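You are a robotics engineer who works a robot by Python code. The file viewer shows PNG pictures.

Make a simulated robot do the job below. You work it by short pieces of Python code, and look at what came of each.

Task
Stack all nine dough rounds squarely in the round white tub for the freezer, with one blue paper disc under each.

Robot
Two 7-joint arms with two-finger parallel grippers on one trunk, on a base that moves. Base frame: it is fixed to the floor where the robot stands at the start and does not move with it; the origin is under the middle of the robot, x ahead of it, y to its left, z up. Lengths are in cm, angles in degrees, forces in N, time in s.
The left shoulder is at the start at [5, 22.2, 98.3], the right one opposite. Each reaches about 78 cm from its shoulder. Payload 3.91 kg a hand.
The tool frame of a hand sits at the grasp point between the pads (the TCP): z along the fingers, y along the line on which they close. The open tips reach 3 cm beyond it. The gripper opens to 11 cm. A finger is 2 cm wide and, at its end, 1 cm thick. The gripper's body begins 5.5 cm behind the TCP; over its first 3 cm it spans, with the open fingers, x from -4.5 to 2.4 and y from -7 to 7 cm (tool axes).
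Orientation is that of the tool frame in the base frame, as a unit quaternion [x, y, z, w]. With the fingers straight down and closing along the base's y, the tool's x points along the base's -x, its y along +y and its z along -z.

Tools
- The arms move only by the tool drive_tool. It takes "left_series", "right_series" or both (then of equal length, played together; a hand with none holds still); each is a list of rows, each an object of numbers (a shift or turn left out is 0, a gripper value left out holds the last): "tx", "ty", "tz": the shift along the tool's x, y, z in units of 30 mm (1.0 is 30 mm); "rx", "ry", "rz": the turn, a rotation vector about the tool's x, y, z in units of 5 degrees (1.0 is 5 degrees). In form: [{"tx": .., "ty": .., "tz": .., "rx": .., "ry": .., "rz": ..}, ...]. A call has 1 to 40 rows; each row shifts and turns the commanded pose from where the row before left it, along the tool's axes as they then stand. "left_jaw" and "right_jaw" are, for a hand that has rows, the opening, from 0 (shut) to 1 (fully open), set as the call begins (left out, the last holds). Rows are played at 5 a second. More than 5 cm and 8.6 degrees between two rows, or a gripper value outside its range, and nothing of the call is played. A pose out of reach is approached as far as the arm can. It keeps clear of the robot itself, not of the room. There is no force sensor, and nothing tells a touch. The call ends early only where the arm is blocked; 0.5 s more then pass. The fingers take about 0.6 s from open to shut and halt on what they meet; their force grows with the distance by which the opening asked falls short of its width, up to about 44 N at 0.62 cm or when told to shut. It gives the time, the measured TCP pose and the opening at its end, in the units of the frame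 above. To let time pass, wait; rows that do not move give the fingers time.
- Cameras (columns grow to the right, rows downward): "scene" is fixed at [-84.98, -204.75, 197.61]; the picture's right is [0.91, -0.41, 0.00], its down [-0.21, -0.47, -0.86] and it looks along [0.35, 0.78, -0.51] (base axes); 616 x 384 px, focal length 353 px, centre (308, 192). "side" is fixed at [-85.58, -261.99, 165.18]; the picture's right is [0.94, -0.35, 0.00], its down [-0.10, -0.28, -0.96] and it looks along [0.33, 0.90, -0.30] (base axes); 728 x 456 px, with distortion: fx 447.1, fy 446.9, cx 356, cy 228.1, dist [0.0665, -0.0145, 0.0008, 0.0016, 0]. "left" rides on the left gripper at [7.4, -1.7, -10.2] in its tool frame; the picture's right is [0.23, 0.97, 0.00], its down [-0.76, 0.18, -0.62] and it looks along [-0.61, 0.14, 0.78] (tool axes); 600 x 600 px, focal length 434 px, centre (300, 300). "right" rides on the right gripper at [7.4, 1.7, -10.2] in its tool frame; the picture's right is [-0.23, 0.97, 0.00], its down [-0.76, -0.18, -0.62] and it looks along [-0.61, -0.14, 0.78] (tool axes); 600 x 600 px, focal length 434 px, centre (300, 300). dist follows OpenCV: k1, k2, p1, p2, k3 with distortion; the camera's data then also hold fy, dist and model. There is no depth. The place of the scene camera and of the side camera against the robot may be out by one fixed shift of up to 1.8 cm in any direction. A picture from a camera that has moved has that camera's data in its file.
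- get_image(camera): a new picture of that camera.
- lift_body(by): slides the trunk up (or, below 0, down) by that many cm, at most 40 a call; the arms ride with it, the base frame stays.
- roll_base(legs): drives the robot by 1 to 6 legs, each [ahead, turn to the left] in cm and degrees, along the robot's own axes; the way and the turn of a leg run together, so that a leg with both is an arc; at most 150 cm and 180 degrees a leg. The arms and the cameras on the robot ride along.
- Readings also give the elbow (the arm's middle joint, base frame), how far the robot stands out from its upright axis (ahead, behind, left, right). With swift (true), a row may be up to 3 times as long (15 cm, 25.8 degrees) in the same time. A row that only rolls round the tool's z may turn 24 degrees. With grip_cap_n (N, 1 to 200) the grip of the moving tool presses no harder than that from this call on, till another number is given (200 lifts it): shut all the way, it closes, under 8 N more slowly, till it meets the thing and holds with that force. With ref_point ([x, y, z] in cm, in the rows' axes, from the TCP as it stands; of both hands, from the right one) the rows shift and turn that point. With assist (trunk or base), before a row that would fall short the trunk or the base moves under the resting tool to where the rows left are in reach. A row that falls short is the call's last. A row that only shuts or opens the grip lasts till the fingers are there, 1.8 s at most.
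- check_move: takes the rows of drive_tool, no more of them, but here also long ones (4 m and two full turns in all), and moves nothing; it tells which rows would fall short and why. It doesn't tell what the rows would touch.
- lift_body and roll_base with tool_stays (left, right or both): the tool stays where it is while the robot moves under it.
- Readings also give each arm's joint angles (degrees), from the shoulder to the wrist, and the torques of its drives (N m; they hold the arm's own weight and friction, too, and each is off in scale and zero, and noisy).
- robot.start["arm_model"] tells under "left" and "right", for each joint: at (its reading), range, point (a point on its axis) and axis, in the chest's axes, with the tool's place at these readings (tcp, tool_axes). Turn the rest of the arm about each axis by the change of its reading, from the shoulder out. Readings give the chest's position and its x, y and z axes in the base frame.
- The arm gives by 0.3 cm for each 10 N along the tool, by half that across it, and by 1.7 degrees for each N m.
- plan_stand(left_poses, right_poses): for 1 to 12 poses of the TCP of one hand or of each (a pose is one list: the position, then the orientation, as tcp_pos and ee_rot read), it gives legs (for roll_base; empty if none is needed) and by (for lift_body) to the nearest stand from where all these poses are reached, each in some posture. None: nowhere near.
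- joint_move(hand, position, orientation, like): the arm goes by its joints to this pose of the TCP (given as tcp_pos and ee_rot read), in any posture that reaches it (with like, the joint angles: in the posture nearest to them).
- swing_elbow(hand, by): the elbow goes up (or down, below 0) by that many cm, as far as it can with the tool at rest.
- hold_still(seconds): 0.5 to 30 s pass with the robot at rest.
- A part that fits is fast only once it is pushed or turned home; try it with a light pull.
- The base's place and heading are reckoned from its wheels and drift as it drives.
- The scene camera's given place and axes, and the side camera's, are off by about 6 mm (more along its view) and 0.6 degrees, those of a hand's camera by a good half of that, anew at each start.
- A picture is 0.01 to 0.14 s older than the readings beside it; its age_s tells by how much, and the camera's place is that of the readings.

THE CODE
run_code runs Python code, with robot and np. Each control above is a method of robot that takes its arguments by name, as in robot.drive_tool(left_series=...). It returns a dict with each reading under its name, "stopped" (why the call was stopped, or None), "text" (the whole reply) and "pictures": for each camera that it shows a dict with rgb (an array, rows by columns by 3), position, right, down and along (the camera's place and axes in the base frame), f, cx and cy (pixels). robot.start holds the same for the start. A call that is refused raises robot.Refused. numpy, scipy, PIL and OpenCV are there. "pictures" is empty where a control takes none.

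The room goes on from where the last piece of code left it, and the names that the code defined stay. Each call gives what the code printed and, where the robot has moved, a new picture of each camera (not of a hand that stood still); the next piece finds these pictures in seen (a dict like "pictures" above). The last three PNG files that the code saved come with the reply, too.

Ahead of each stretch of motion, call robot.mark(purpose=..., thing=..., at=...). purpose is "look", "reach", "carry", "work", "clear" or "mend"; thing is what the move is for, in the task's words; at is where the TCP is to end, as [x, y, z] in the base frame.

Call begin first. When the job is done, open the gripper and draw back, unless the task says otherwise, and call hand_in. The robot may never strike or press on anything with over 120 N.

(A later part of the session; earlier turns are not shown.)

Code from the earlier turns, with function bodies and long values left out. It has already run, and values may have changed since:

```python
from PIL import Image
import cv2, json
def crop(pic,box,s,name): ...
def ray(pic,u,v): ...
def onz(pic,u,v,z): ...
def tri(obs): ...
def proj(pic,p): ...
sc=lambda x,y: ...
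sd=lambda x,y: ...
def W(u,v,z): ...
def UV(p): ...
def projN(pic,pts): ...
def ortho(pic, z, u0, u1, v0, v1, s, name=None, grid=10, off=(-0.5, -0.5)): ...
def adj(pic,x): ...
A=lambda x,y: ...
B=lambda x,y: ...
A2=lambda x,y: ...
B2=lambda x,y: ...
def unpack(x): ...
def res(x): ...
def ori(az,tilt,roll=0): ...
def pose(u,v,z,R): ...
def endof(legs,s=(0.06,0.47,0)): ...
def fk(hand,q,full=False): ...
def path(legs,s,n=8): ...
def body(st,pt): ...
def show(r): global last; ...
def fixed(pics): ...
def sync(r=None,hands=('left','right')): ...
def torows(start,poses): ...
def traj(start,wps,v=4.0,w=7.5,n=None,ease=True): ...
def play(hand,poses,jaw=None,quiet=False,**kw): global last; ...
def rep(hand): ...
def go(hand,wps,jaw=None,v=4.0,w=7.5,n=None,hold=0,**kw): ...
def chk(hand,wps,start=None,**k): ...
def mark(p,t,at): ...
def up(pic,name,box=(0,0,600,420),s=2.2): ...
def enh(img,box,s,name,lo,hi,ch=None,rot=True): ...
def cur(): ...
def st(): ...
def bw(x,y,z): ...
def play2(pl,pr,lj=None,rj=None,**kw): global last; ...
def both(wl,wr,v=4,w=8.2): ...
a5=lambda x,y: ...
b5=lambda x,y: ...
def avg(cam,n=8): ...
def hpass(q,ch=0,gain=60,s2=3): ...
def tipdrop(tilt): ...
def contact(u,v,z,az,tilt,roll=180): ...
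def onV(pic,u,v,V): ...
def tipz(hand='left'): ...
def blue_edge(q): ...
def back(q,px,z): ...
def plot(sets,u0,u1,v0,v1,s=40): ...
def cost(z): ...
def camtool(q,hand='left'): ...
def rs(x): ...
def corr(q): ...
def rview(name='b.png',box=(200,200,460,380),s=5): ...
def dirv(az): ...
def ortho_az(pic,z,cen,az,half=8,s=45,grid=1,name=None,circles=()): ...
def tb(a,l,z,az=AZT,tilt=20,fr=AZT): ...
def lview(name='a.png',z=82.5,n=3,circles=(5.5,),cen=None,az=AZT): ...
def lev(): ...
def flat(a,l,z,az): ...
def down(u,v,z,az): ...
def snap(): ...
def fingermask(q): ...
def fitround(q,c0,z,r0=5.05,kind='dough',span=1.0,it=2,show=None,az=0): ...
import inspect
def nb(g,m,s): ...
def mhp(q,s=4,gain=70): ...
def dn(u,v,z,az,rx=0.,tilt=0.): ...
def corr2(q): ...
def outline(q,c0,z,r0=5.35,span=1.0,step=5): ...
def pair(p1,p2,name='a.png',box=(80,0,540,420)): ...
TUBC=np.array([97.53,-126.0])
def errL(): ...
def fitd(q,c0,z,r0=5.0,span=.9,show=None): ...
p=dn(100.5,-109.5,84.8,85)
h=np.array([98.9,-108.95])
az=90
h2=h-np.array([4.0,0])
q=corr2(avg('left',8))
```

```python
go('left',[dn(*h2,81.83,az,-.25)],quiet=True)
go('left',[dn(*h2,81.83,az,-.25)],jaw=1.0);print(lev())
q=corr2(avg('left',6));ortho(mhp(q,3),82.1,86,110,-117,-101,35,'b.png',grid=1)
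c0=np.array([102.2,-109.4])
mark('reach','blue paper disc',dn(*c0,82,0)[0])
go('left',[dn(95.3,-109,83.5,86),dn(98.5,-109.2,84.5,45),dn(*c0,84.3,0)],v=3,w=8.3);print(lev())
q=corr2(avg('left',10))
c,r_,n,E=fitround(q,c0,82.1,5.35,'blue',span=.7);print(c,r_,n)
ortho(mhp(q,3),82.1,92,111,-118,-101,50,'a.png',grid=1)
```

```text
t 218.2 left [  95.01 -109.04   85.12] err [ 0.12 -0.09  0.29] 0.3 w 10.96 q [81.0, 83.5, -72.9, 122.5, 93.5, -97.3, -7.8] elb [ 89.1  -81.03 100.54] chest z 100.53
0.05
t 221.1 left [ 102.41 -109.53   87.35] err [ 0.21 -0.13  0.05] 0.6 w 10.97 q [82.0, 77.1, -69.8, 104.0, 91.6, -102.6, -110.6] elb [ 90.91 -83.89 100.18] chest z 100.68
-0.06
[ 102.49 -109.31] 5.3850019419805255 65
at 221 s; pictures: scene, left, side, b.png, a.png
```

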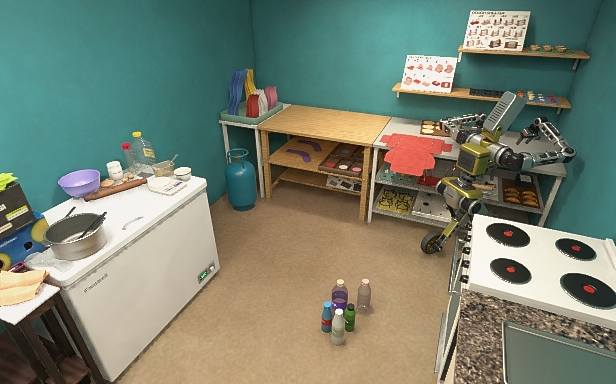

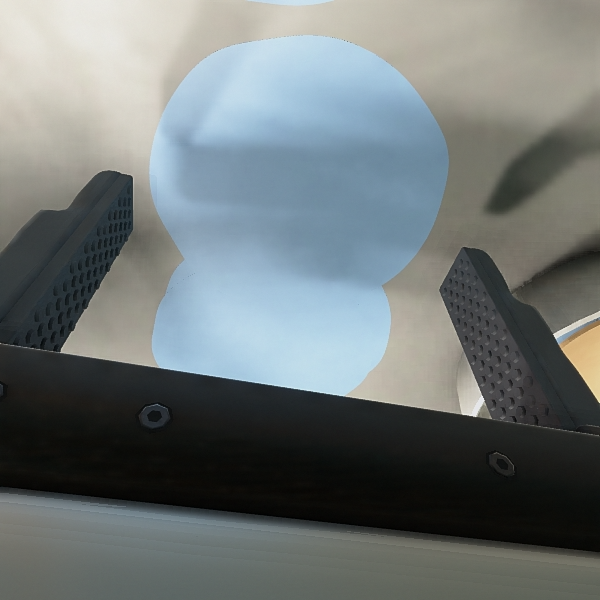

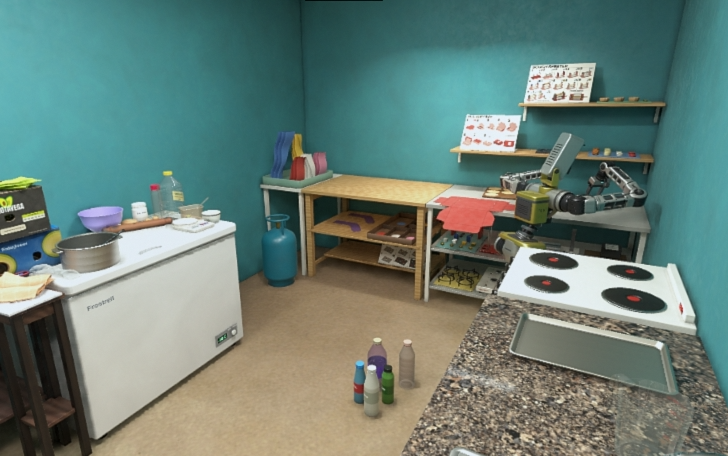

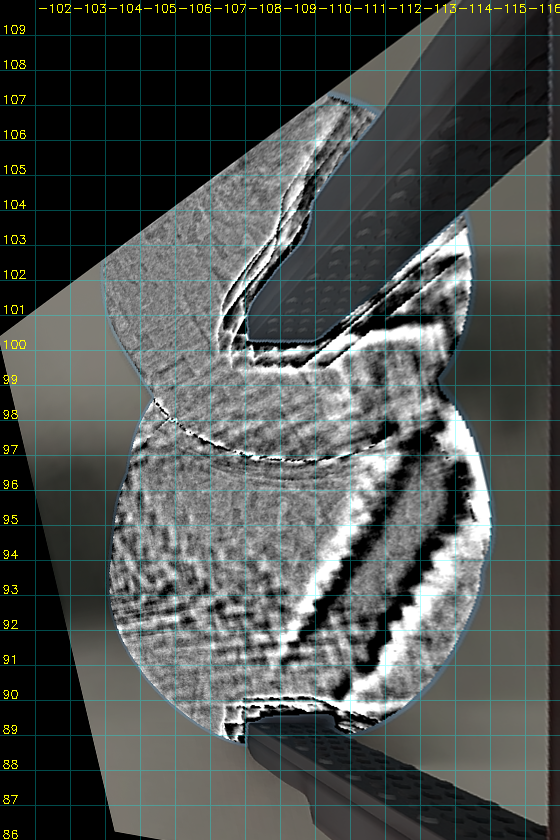

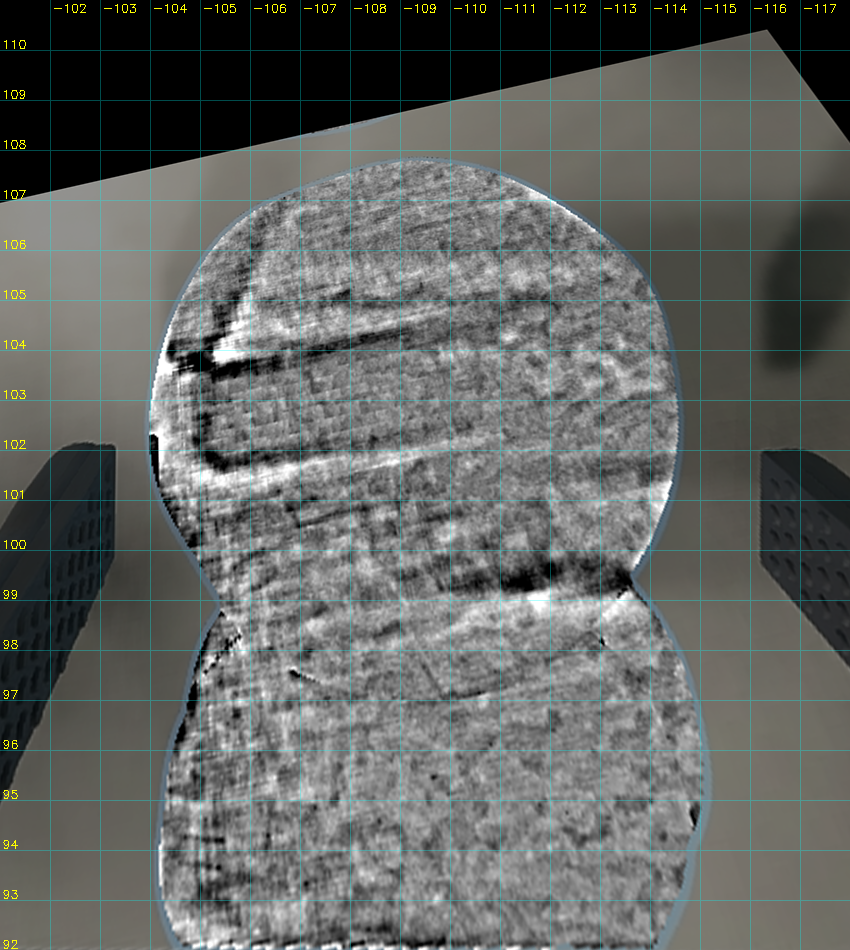

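```python
h=np.array([102.47,-109.31])-errL()[:2]*.8;az=0
g=dn(*h,81.9,az)
go('left',[dn(*h,82.9,az),g],v=1.3);print(lev())
p1=avg('left',1)
go('left',[g],jaw=0.65,quiet=True)
go('left',[g],jaw=0.32)
p2=avg('left',1);pair(p1,p2)
```

```text
t 221.7 left [ 102.37 -109.4    85.07] err [ 0.07 -0.19  0.17] 0.3 w 10.97 q [79.1, 78.0, -70.9, 104.7, 90.2, -98.8, -110.8] elb [ 90.38 -83.33  99.69] chest z 100.69
0.03
t 224.3 left [ 102.35 -109.35   85.02] err [ 0.04 -0.14  0.12] 0.2 w 3.55 q [79.0, 78.0, -71.0, 104.9, 90.0, -98.6, -110.7] elb [ 90.72 -83.48  99.74] chest z 100.68
at 224 s; pictures: scene, left, side, a.png
```

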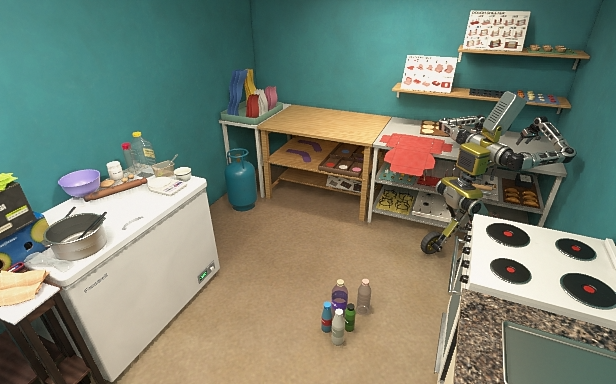

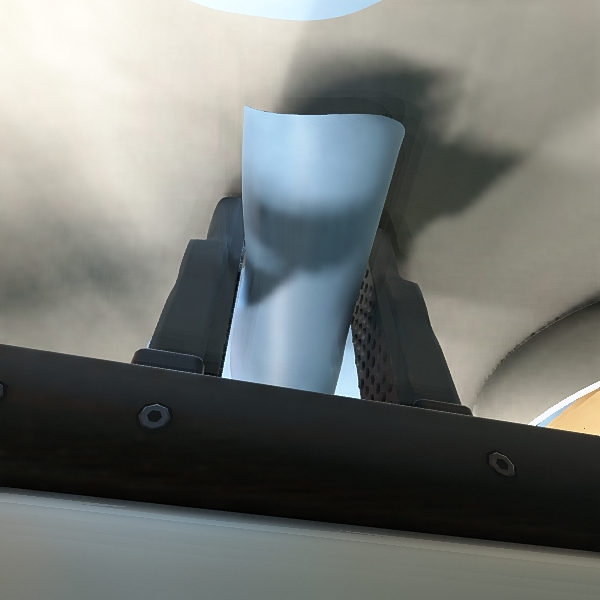

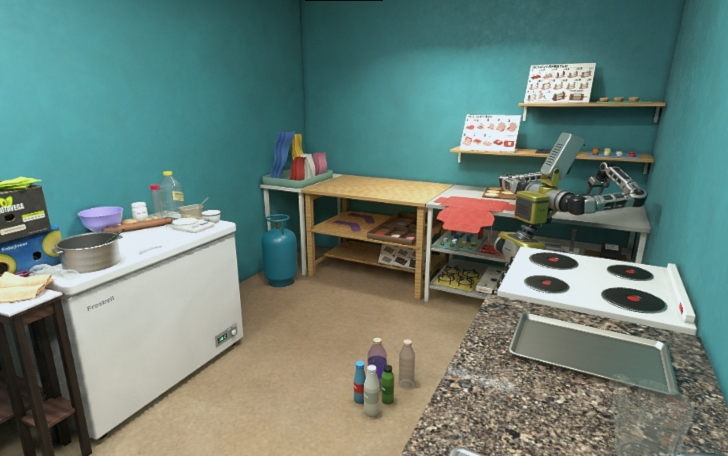

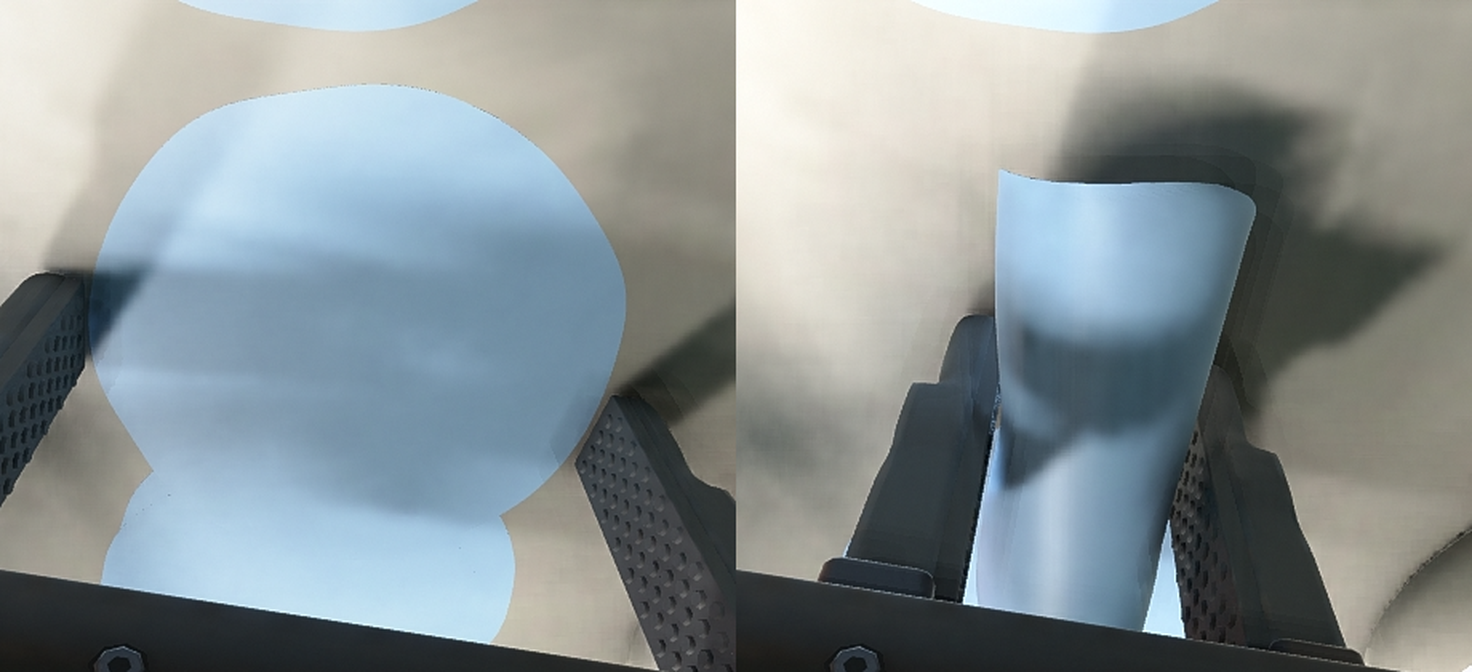

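```python
tg=TUBC+np.array([-.1,.05])
mark('carry','blue paper disc',dn(*tg,84.2,15)[0])
go('left',[dn(*h,84.5,0),dn(101.3,-113,87.3,3),dn(98.2,-123.5,87.3,13),dn(*tg,85.8,15),dn(*tg,84.2,15)],v=3)
p1=avg('left',1)
up(avg('right',1),'b.png',(215,190,375,320),7)
```

```text
t 226.6 left [  97.59 -126.26   87.35] err [ 0.16 -0.31  0.15] 0.2 w 3.55 q [87.8, 48.5, -76.5, 94.6, 89.5, -101.9, -76.5] elb [ 94.93 -97.95 100.27] chest z 100.68
at 227 s; pictures: scene, left, side, b.png
```

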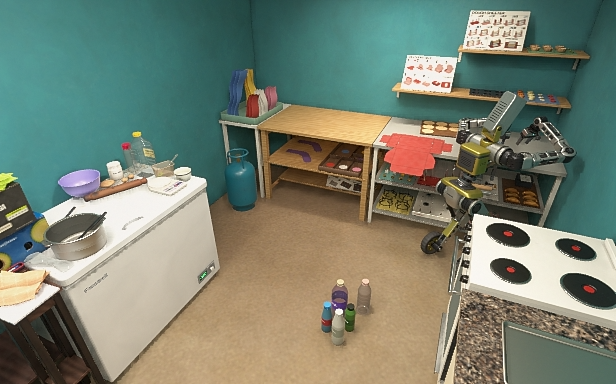

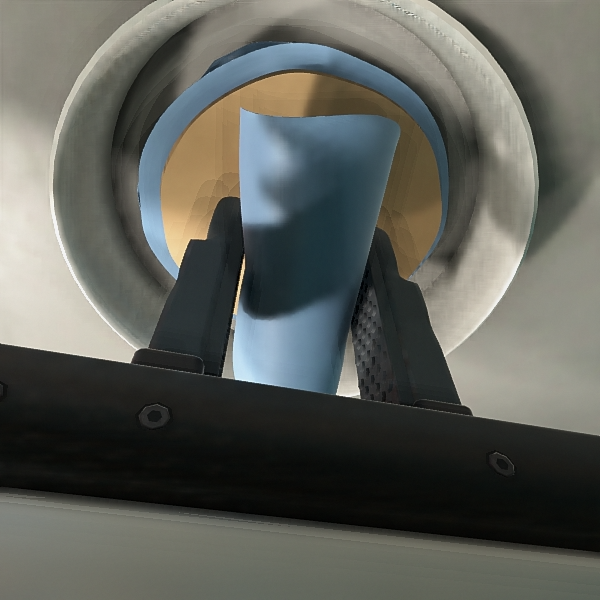

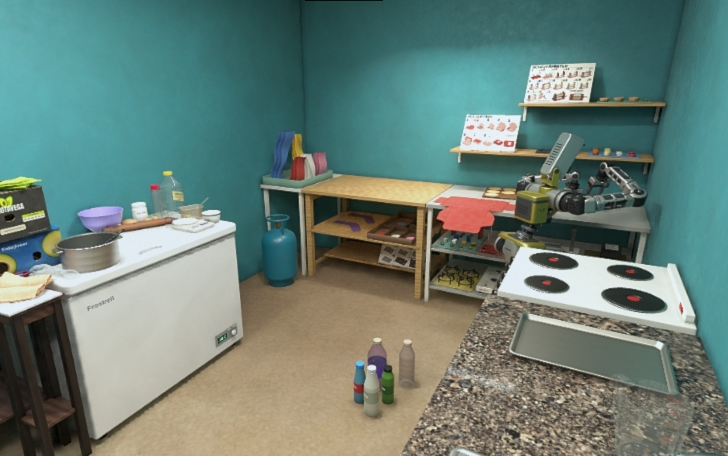

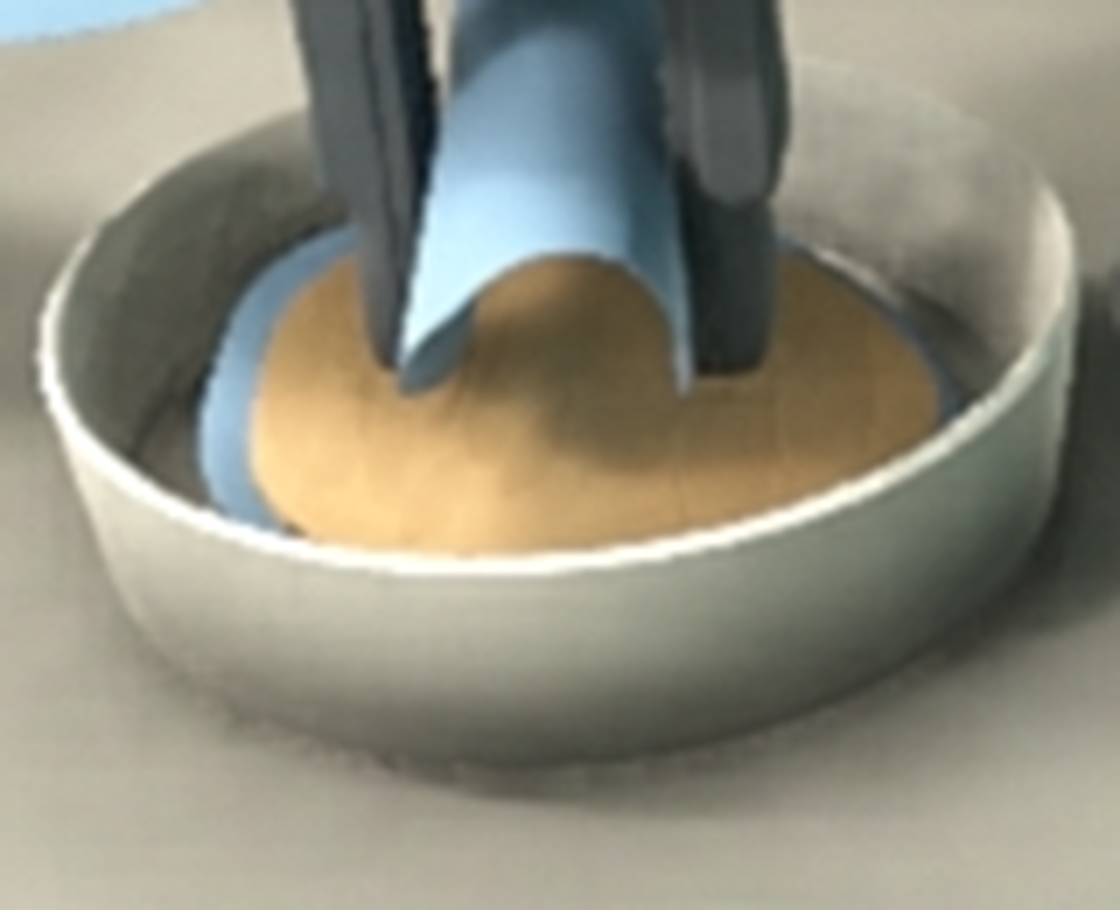

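```python
g=dn(tg[0]+.05,tg[1]+.2,84.2,15)
go('left',[g],jaw=0.7,quiet=True)
p1=avg('left',1)
go('left',[g],jaw=1.0)
q=corr2(avg('left',2))
pair(p1,q)
for z in(83.4,83.8): print(z,fitround(q,TUBC,z,5.35,'blue',span=.9)[:3])
up(avg('right',2),'b.png',(215,190,375,320),7)
```

```text
t 227.9 left [  97.61 -125.96   87.21] err [ 0.13 -0.21  0.01] 0.2 w 10.98 q [87.7, 49.0, -76.4, 95.0, 89.5, -101.9, -76.6] elb [ 94.87 -97.86 100.24] chest z 100.68
83.4 (array([  97.28, -125.96]), np.float64(5.642079225423477), 67)
83.8 (array([  97.53, -125.78]), np.float64(5.407918408499797), 72)
at 228 s; pictures: scene, left, side, a.png, b.png
```

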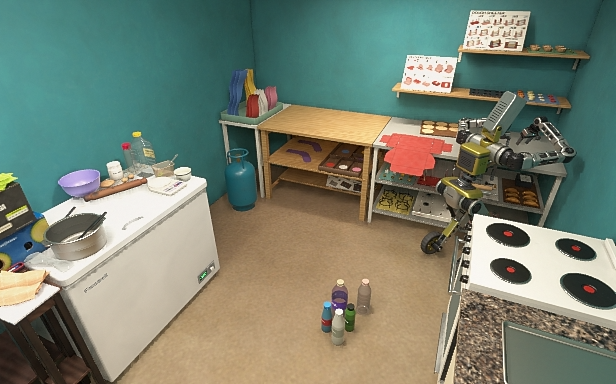

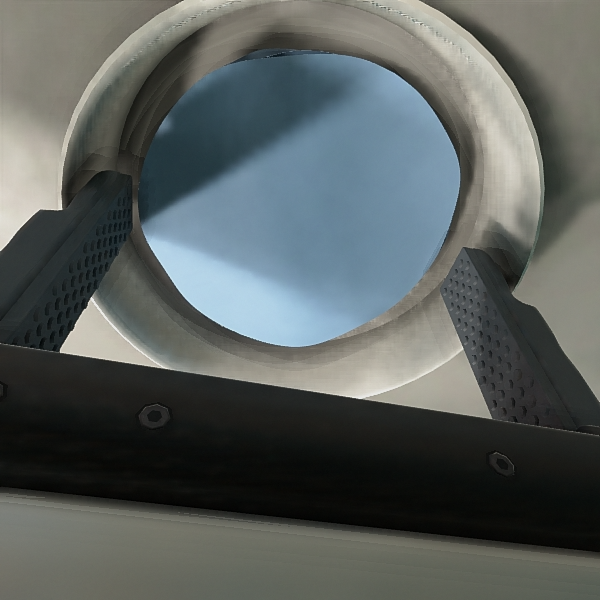

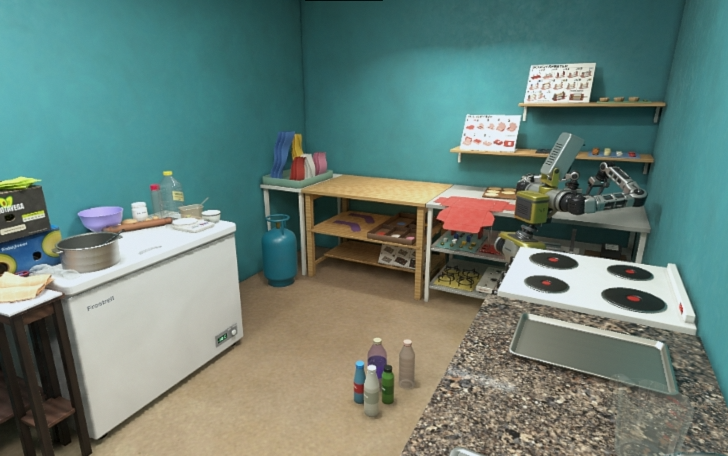

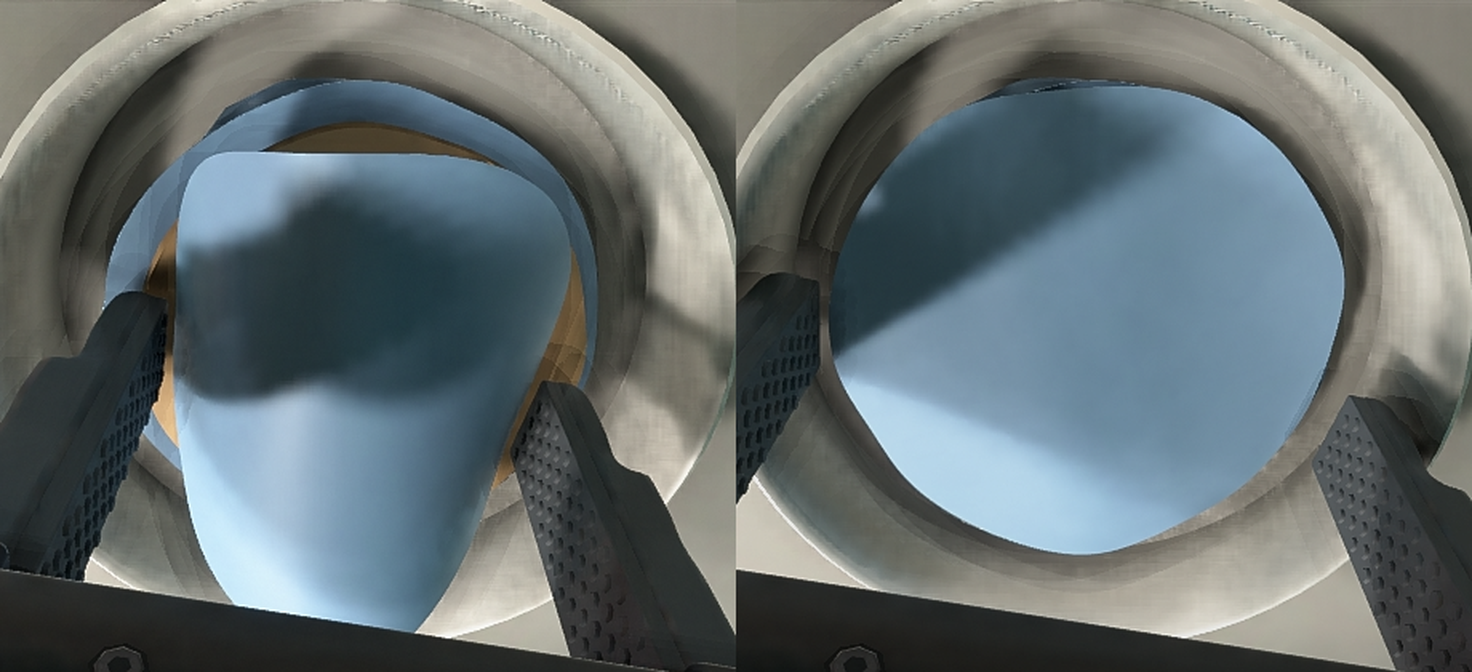

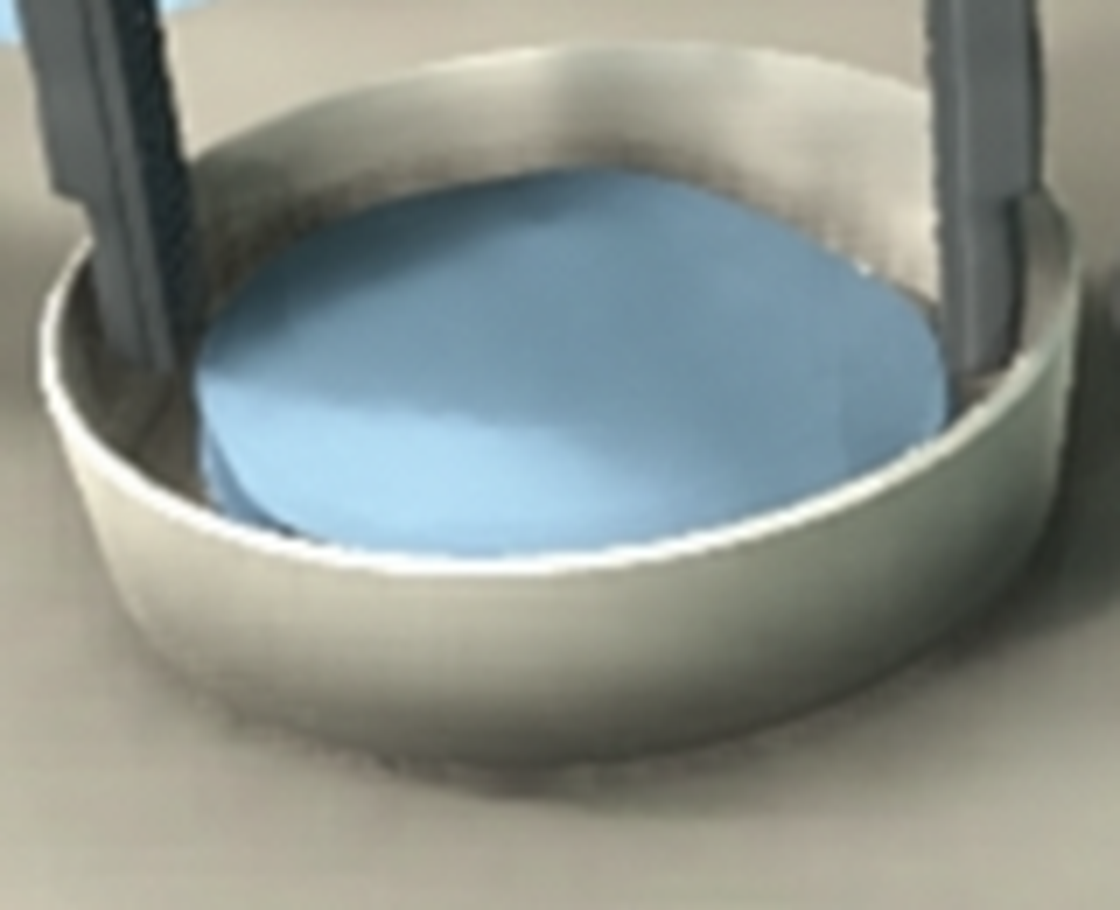

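```python
def rimfit(qr,c=TUBC,z=85.4,r=7.35):
    """pixel offset of the right camera from the tub's near rim"""
    return
def rover(qr,circs,name='b.png',box=(215,205,375,320),s=8,off=(0,0)):
    im=Image.fromarray(qr['rgb']).crop(box);im=np.array(im.resize((im.width*s,im.height*s),Image.LANCZOS))
    for (c,r,z,col) in circs:
        th=np.radians(np.arange(0,360,5));P=np.array([W(c[0]+r*np.cos(t),c[1]+r*np.sin(t),z) for t in th])
        x,y=projN(qr,P)
        for a,b in zip(x,y): cv2.circle(im,(int((a+off[0]-box[0])*s),int((b+off[1]-box[1])*s)),2,col,-1)
    Image.fromarray(im).rotate(180).save(name)
qr=avg('right',6)
rover(qr,[(TUBC,7.35,85.4,(255,0,0)),(TUBC,6.55,82.4,(0,255,0)),((97.45,-125.85),5.35,83.0,(255,255,0)),((97.53,-125.78),5.35,83.8,(255,0,255))])
```

```text
at 228 s; pictures: b.png
```

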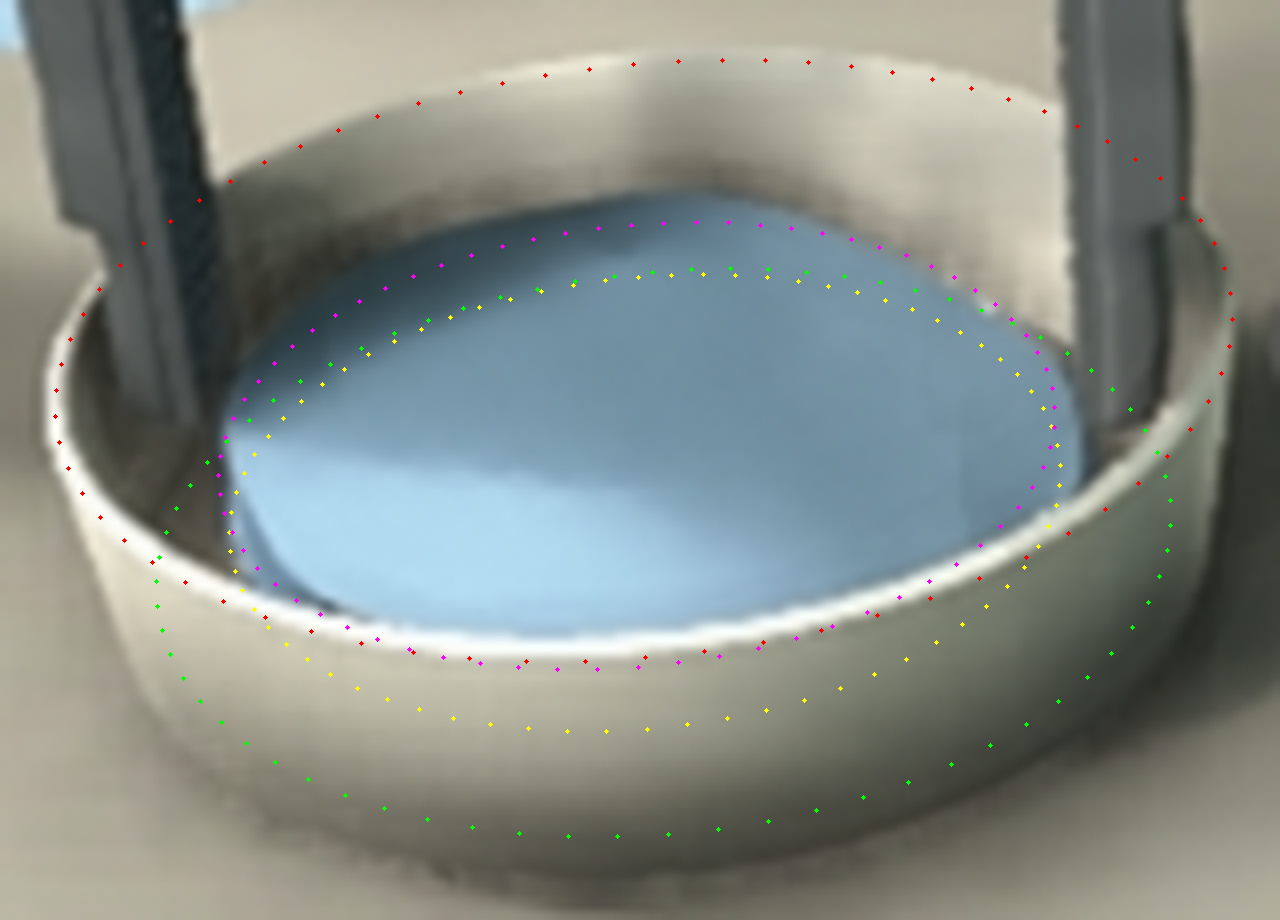

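```python
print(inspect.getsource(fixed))
S=fixed({'scene':avg('scene',6),'side':avg('side',6)})
crop(S['scene'],(370,120,560,290),6,'a.png');crop(S['side'],(420,170,620,320),6,'b.png')
print(robot.start['stands out'], robot.start['text'][:1500])
```

```text
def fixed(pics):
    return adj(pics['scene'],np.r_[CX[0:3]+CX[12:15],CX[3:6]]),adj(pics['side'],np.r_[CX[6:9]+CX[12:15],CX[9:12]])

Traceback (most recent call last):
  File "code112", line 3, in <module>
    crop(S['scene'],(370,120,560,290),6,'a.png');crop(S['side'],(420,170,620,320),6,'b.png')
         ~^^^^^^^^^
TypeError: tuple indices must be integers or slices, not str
at 228 s; pictures: none, as the robot has not moved
```

```python
sc,sd=S
crop(sc,(370,120,560,290),6,'a.png');crop(sd,(420,170,620,320),6,'b.png')
print(robot.start['stands out'], robot.start['text'][:1200])
print(UV(onz(sc,430,253,0)))
```

```text
[56.7, 29.3, 44.4, 43.5] time_s: 0.0
left_tcp_pos: [49.18, 21.57, 101.09]
left_ee_rot: [0.0, 1.0, 0.0, 0.0]
left_width: 11.01
left_joint angles: [110.4, 34.9, -80.0, 73.6, 101.0, -115.2, 42.6]
left_joint torques: [9.01, -1.13, 5.24, -0.13, 0.05, -0.03, 0.0]
left_elbow: [28.82, 37.41, 107.25]
right_tcp_pos: [51.96, -20.57, 95.31]
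right_ee_rot: [0.0, 1.0, 0.0, 0.0]
right_width: 11.02
right_joint angles: [96.9, 31.8, -69.1, 72.5, 88.2, -115.2, 41.3]
right_joint torques: [13.81, -0.6, 5.16, 0.19, 0.02, 0.05, -0.02]
right_elbow: [30.83, -36.15, 102.41]
trunk travel left (down, up): [-22.5, 25.7]
robot x, y, heading: [0.06, 0.47, -0.0]
stands out: [56.7, 29.3, 44.4, 43.5]
chest position: [-0.04, 0.03, 98.31]
chest axes: [[1.0, 0.0, 0.0], [0.0, 1.0, 0.0], [0.0, 0.0, 1.0]]
[ 53.47 -94.67   0.  ]
at 228 s; pictures: a.png, b.png
```

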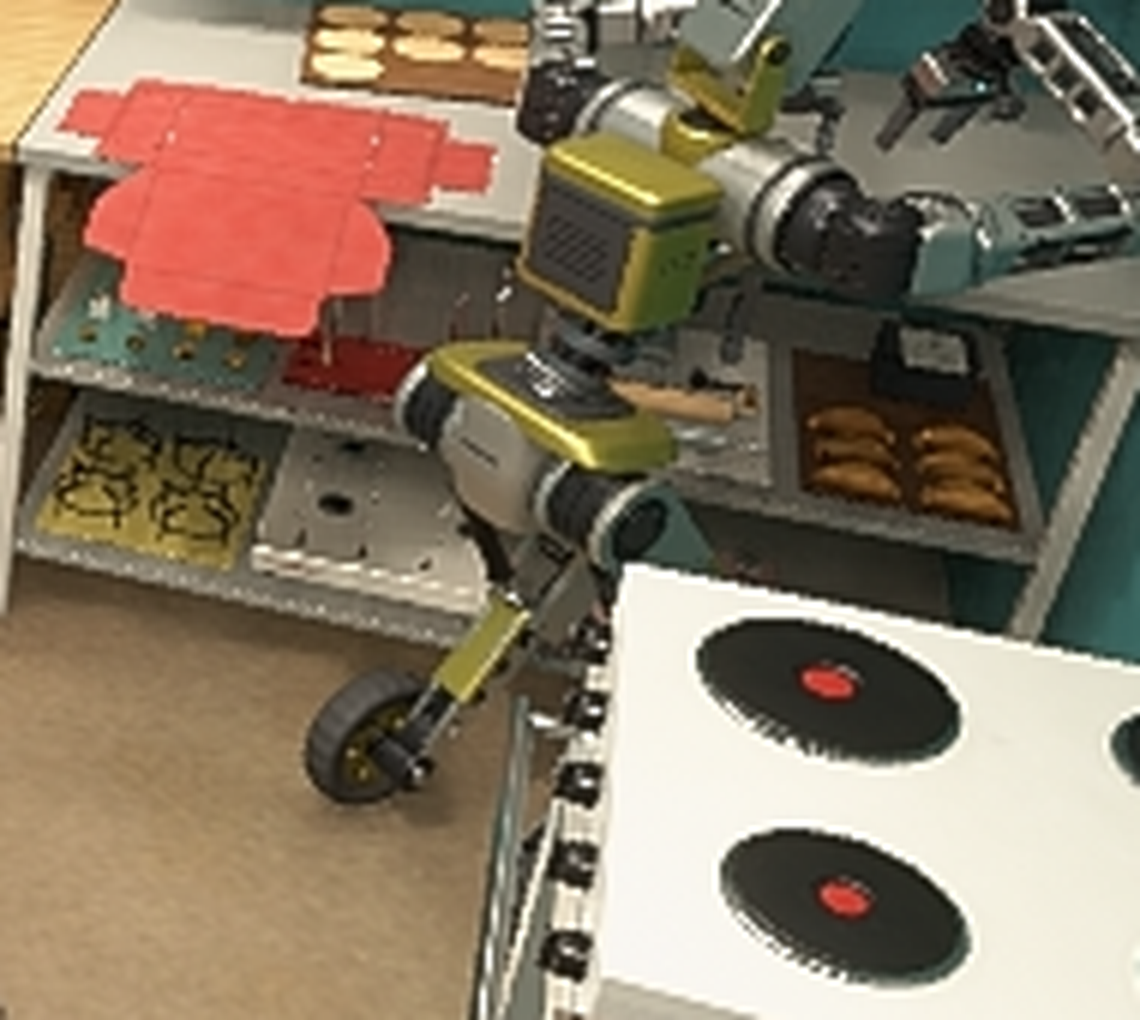

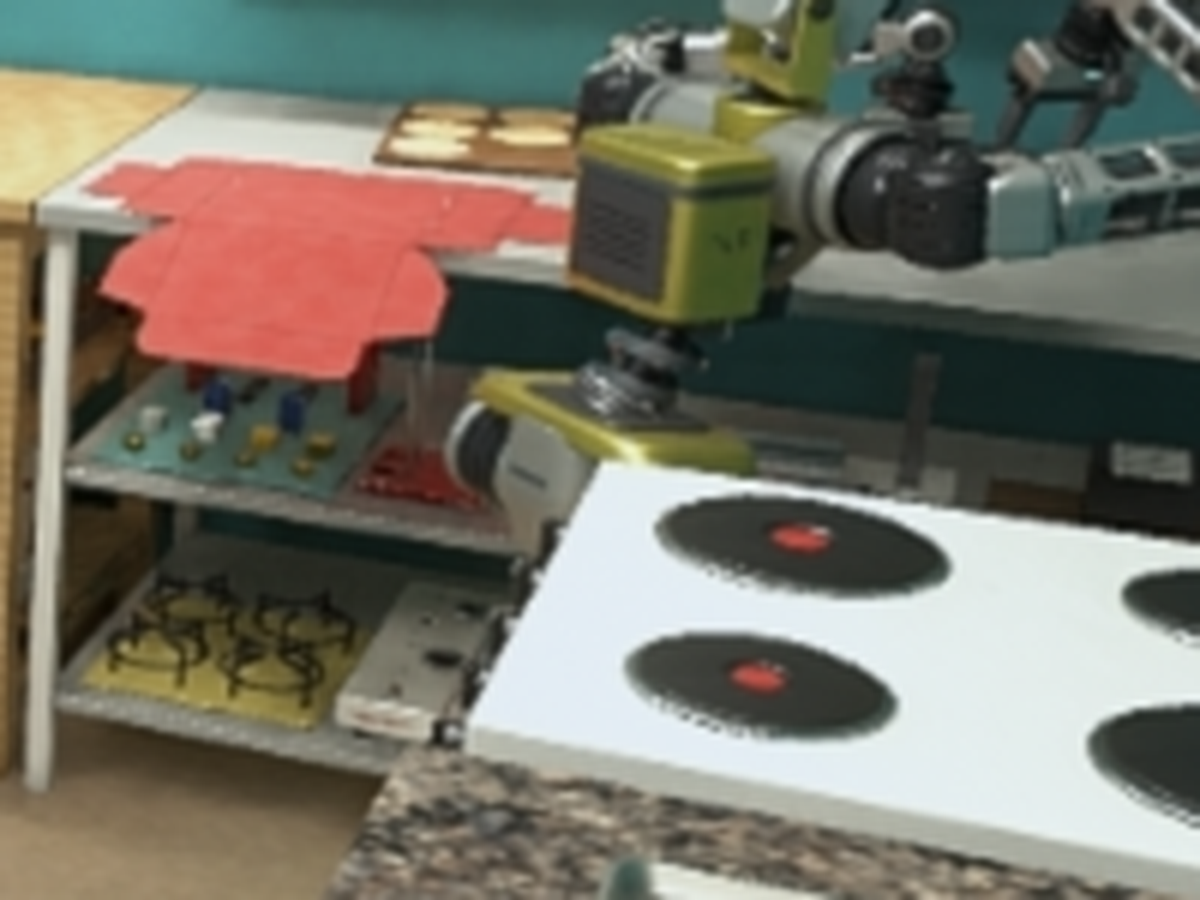

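```python
a0=np.array([116.5,-86.5]);a1=np.array([110.1,-86.1])
mark('reach','board',dn(*a0,82.85,14)[0])
go('left',[dn(97.6,-125.9,87,15),dn(101,-118,88.8,15),dn(113,-93,87.5,14),dn(*a0,85,14),dn(*a0,82.85,14)],jaw=1.0,v=4.5,hold=1);print(lev())
q0=corr2(avg('left',2))
mark('work','board',dn(*a1,82.85,9)[0])
go('left',[dn(*a1,82.85,9.2)],v=1.2);print(lev())
q=corr2(avg('left',2))
Image.fromarray(np.hstack([ortho(q0,83.38,98,128,-102,-72,24,grid=2),ortho(q,83.38,98,128,-102,-72,24,grid=2)])).save('a.png')
sc,sd=fixed({'scene':avg('scene',4),'side':avg('side',4)})
ortho(sc,83.4,90,150,-115,-45,12,'b.png',grid=5)
```

```text
t 231.2 left [116.53 -86.62  86.49] err [ 0.03 -0.12  0.64] 0.3 w 10.97 q [82.3, 84.4, -70.1, 58.2, 82.8, -99.8, -150.3] elb [ 88.74 -80.78 100.71] chest z 100.56
-0.05
t 232.9 left [110.46 -86.29  86.39] err [ 0.36 -0.19  0.54] 0.5 w 10.97 q [78.8, 98.4, -71.6, 81.0, 90.2, -97.0, -145.2] elb [ 83.64 -75.73 101.44] chest z 100.53
0.09
at 233 s; pictures: scene, left, side, a.png, b.png
```

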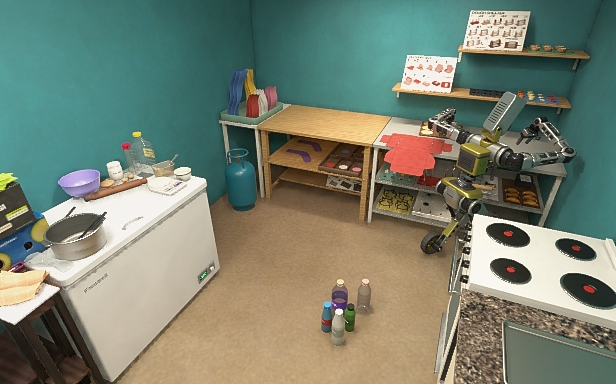

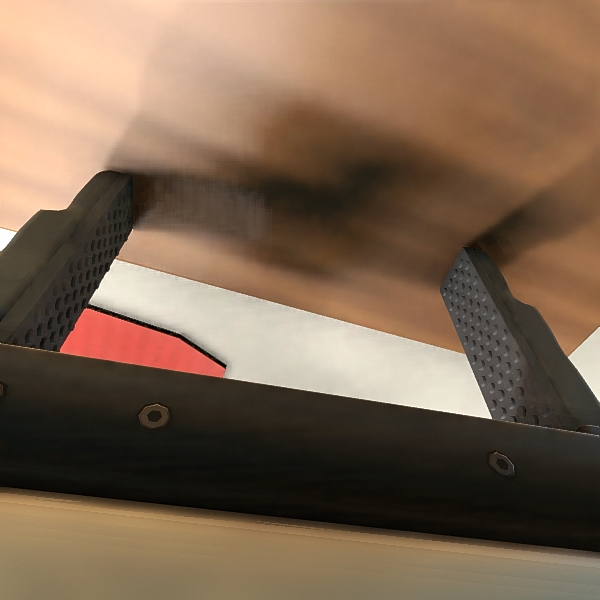

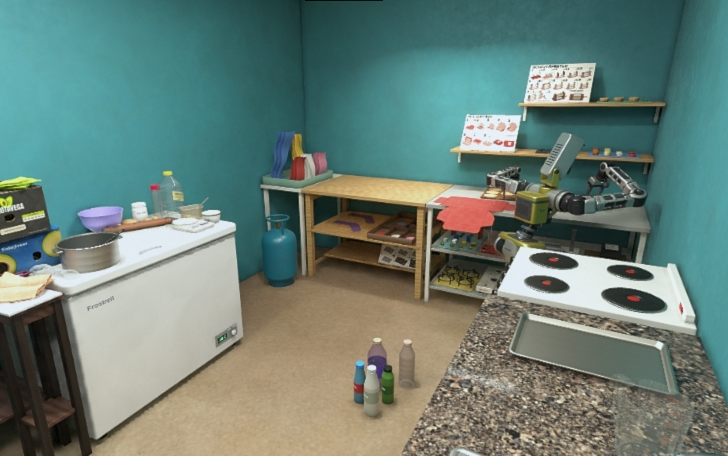

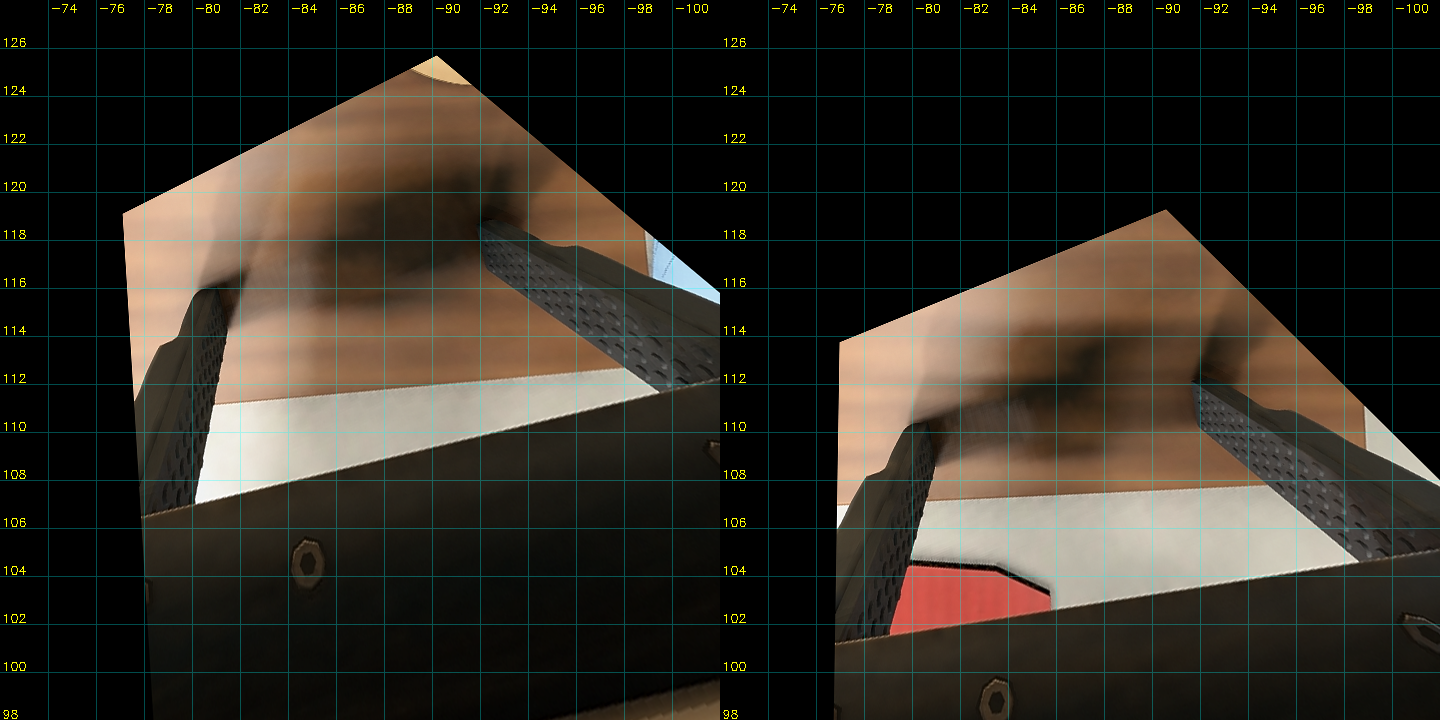

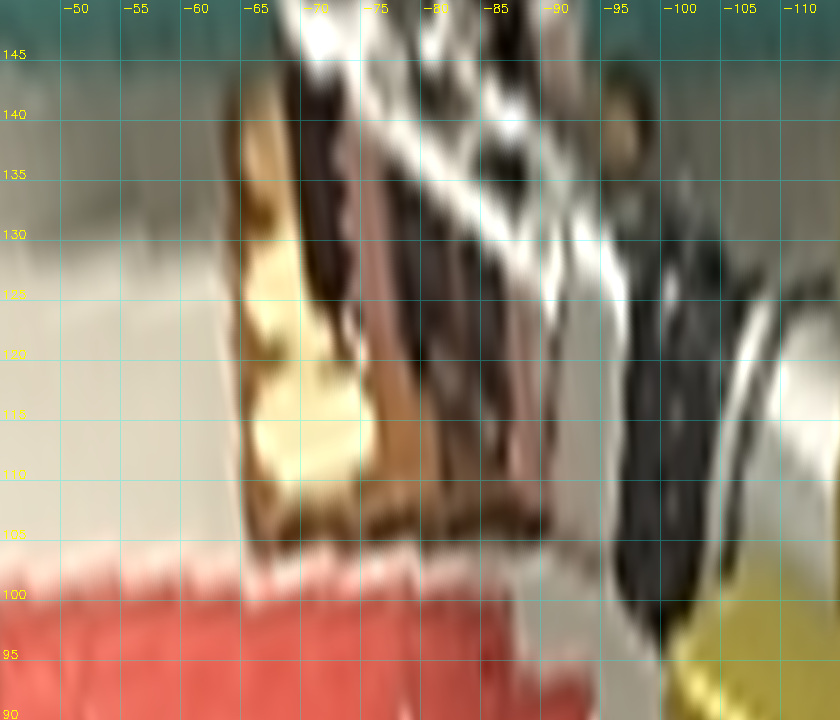

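```python
a2=np.array([107.9,-85.9])
mark('work','board',dn(*a2,82.65,5)[0])
go('left',[dn(a1[0]-.3,a1[1],82.65,8.6),dn(*a2,82.65,4.5)],v=.7);print(lev())
q=corr2(avg('left',2))
ortho(q,83.38,98,122,-102,-72,30,'a.png',grid=2)
```

```text
t 234.4 left [108.19 -86.22  86.34] err [ 0.29 -0.32  0.69] 0.6 w 10.95 q [78.3, 102.9, -72.3, 87.5, 92.2, -95.9, -147.7] elb [ 81.64 -74.29 102.08] chest z 100.53
-0.03
at 234 s; pictures: scene, left, side, a.png
```

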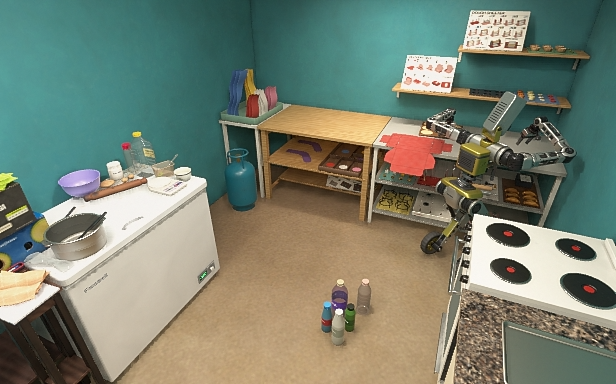

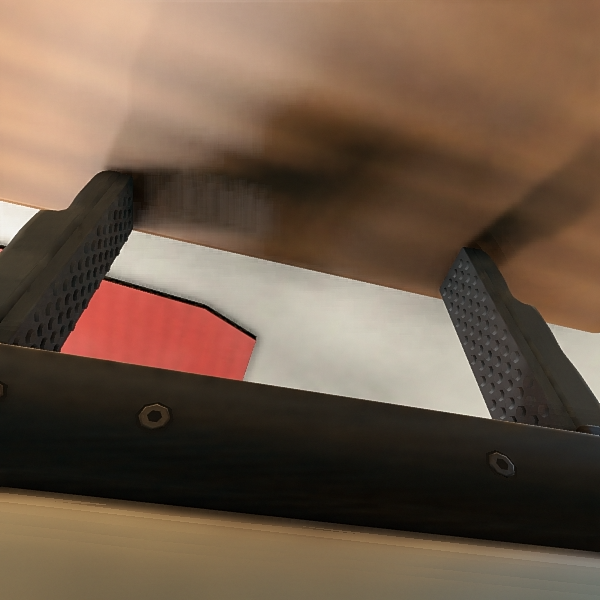

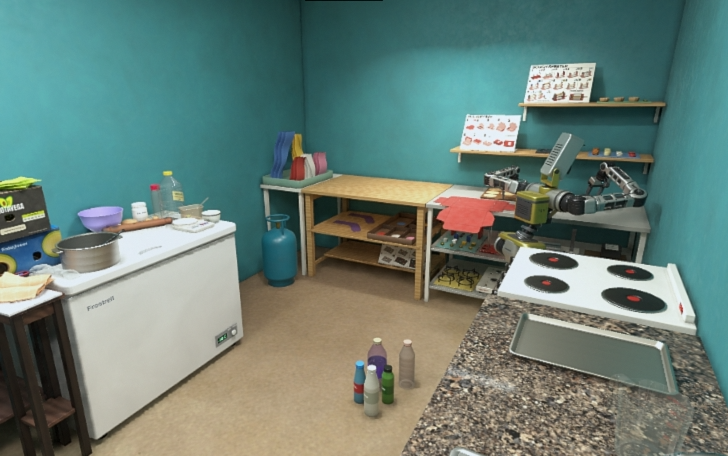

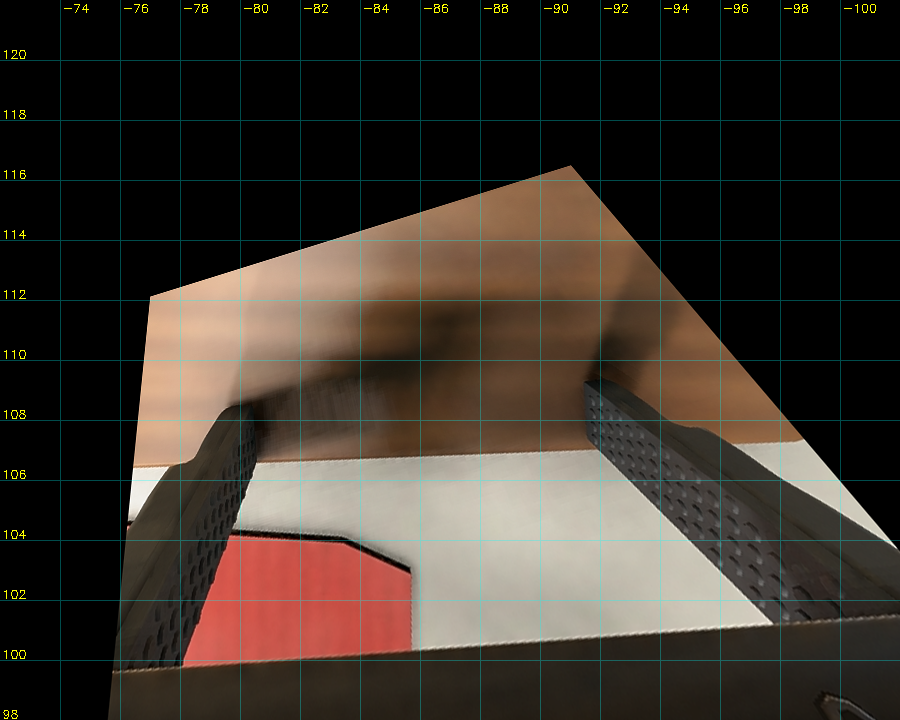

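```python
c0=np.array([112.05,-69.6]);az=47
mark('reach','dough round',dn(*c0,83.2,az)[0])
go('left',[dn(108.2,-85.8,85.5,6),dn(110,-78,87,26),dn(*c0,86.3,az)],jaw=1.0,v=4,w=8.2)
q=corr2(avg('left',2))
c,r_,n,E=fitround(q,c0,83.5,span=1.3,show='a.png',az=0);print(c,r_,n,lev())
```

```text
t 236.2 left [112.12 -69.6   89.45] err [0.07 0.   0.15] 0.4 w 11.01 q [77.2, 94.8, -56.6, 42.4, 75.5, -104.8, -144.0] elb [ 85.27 -76.76 101.89] chest z 100.58
[112.5  -69.66] 5.003518996958599 90 0.09
at 236 s; pictures: scene, left, side, a.png
```

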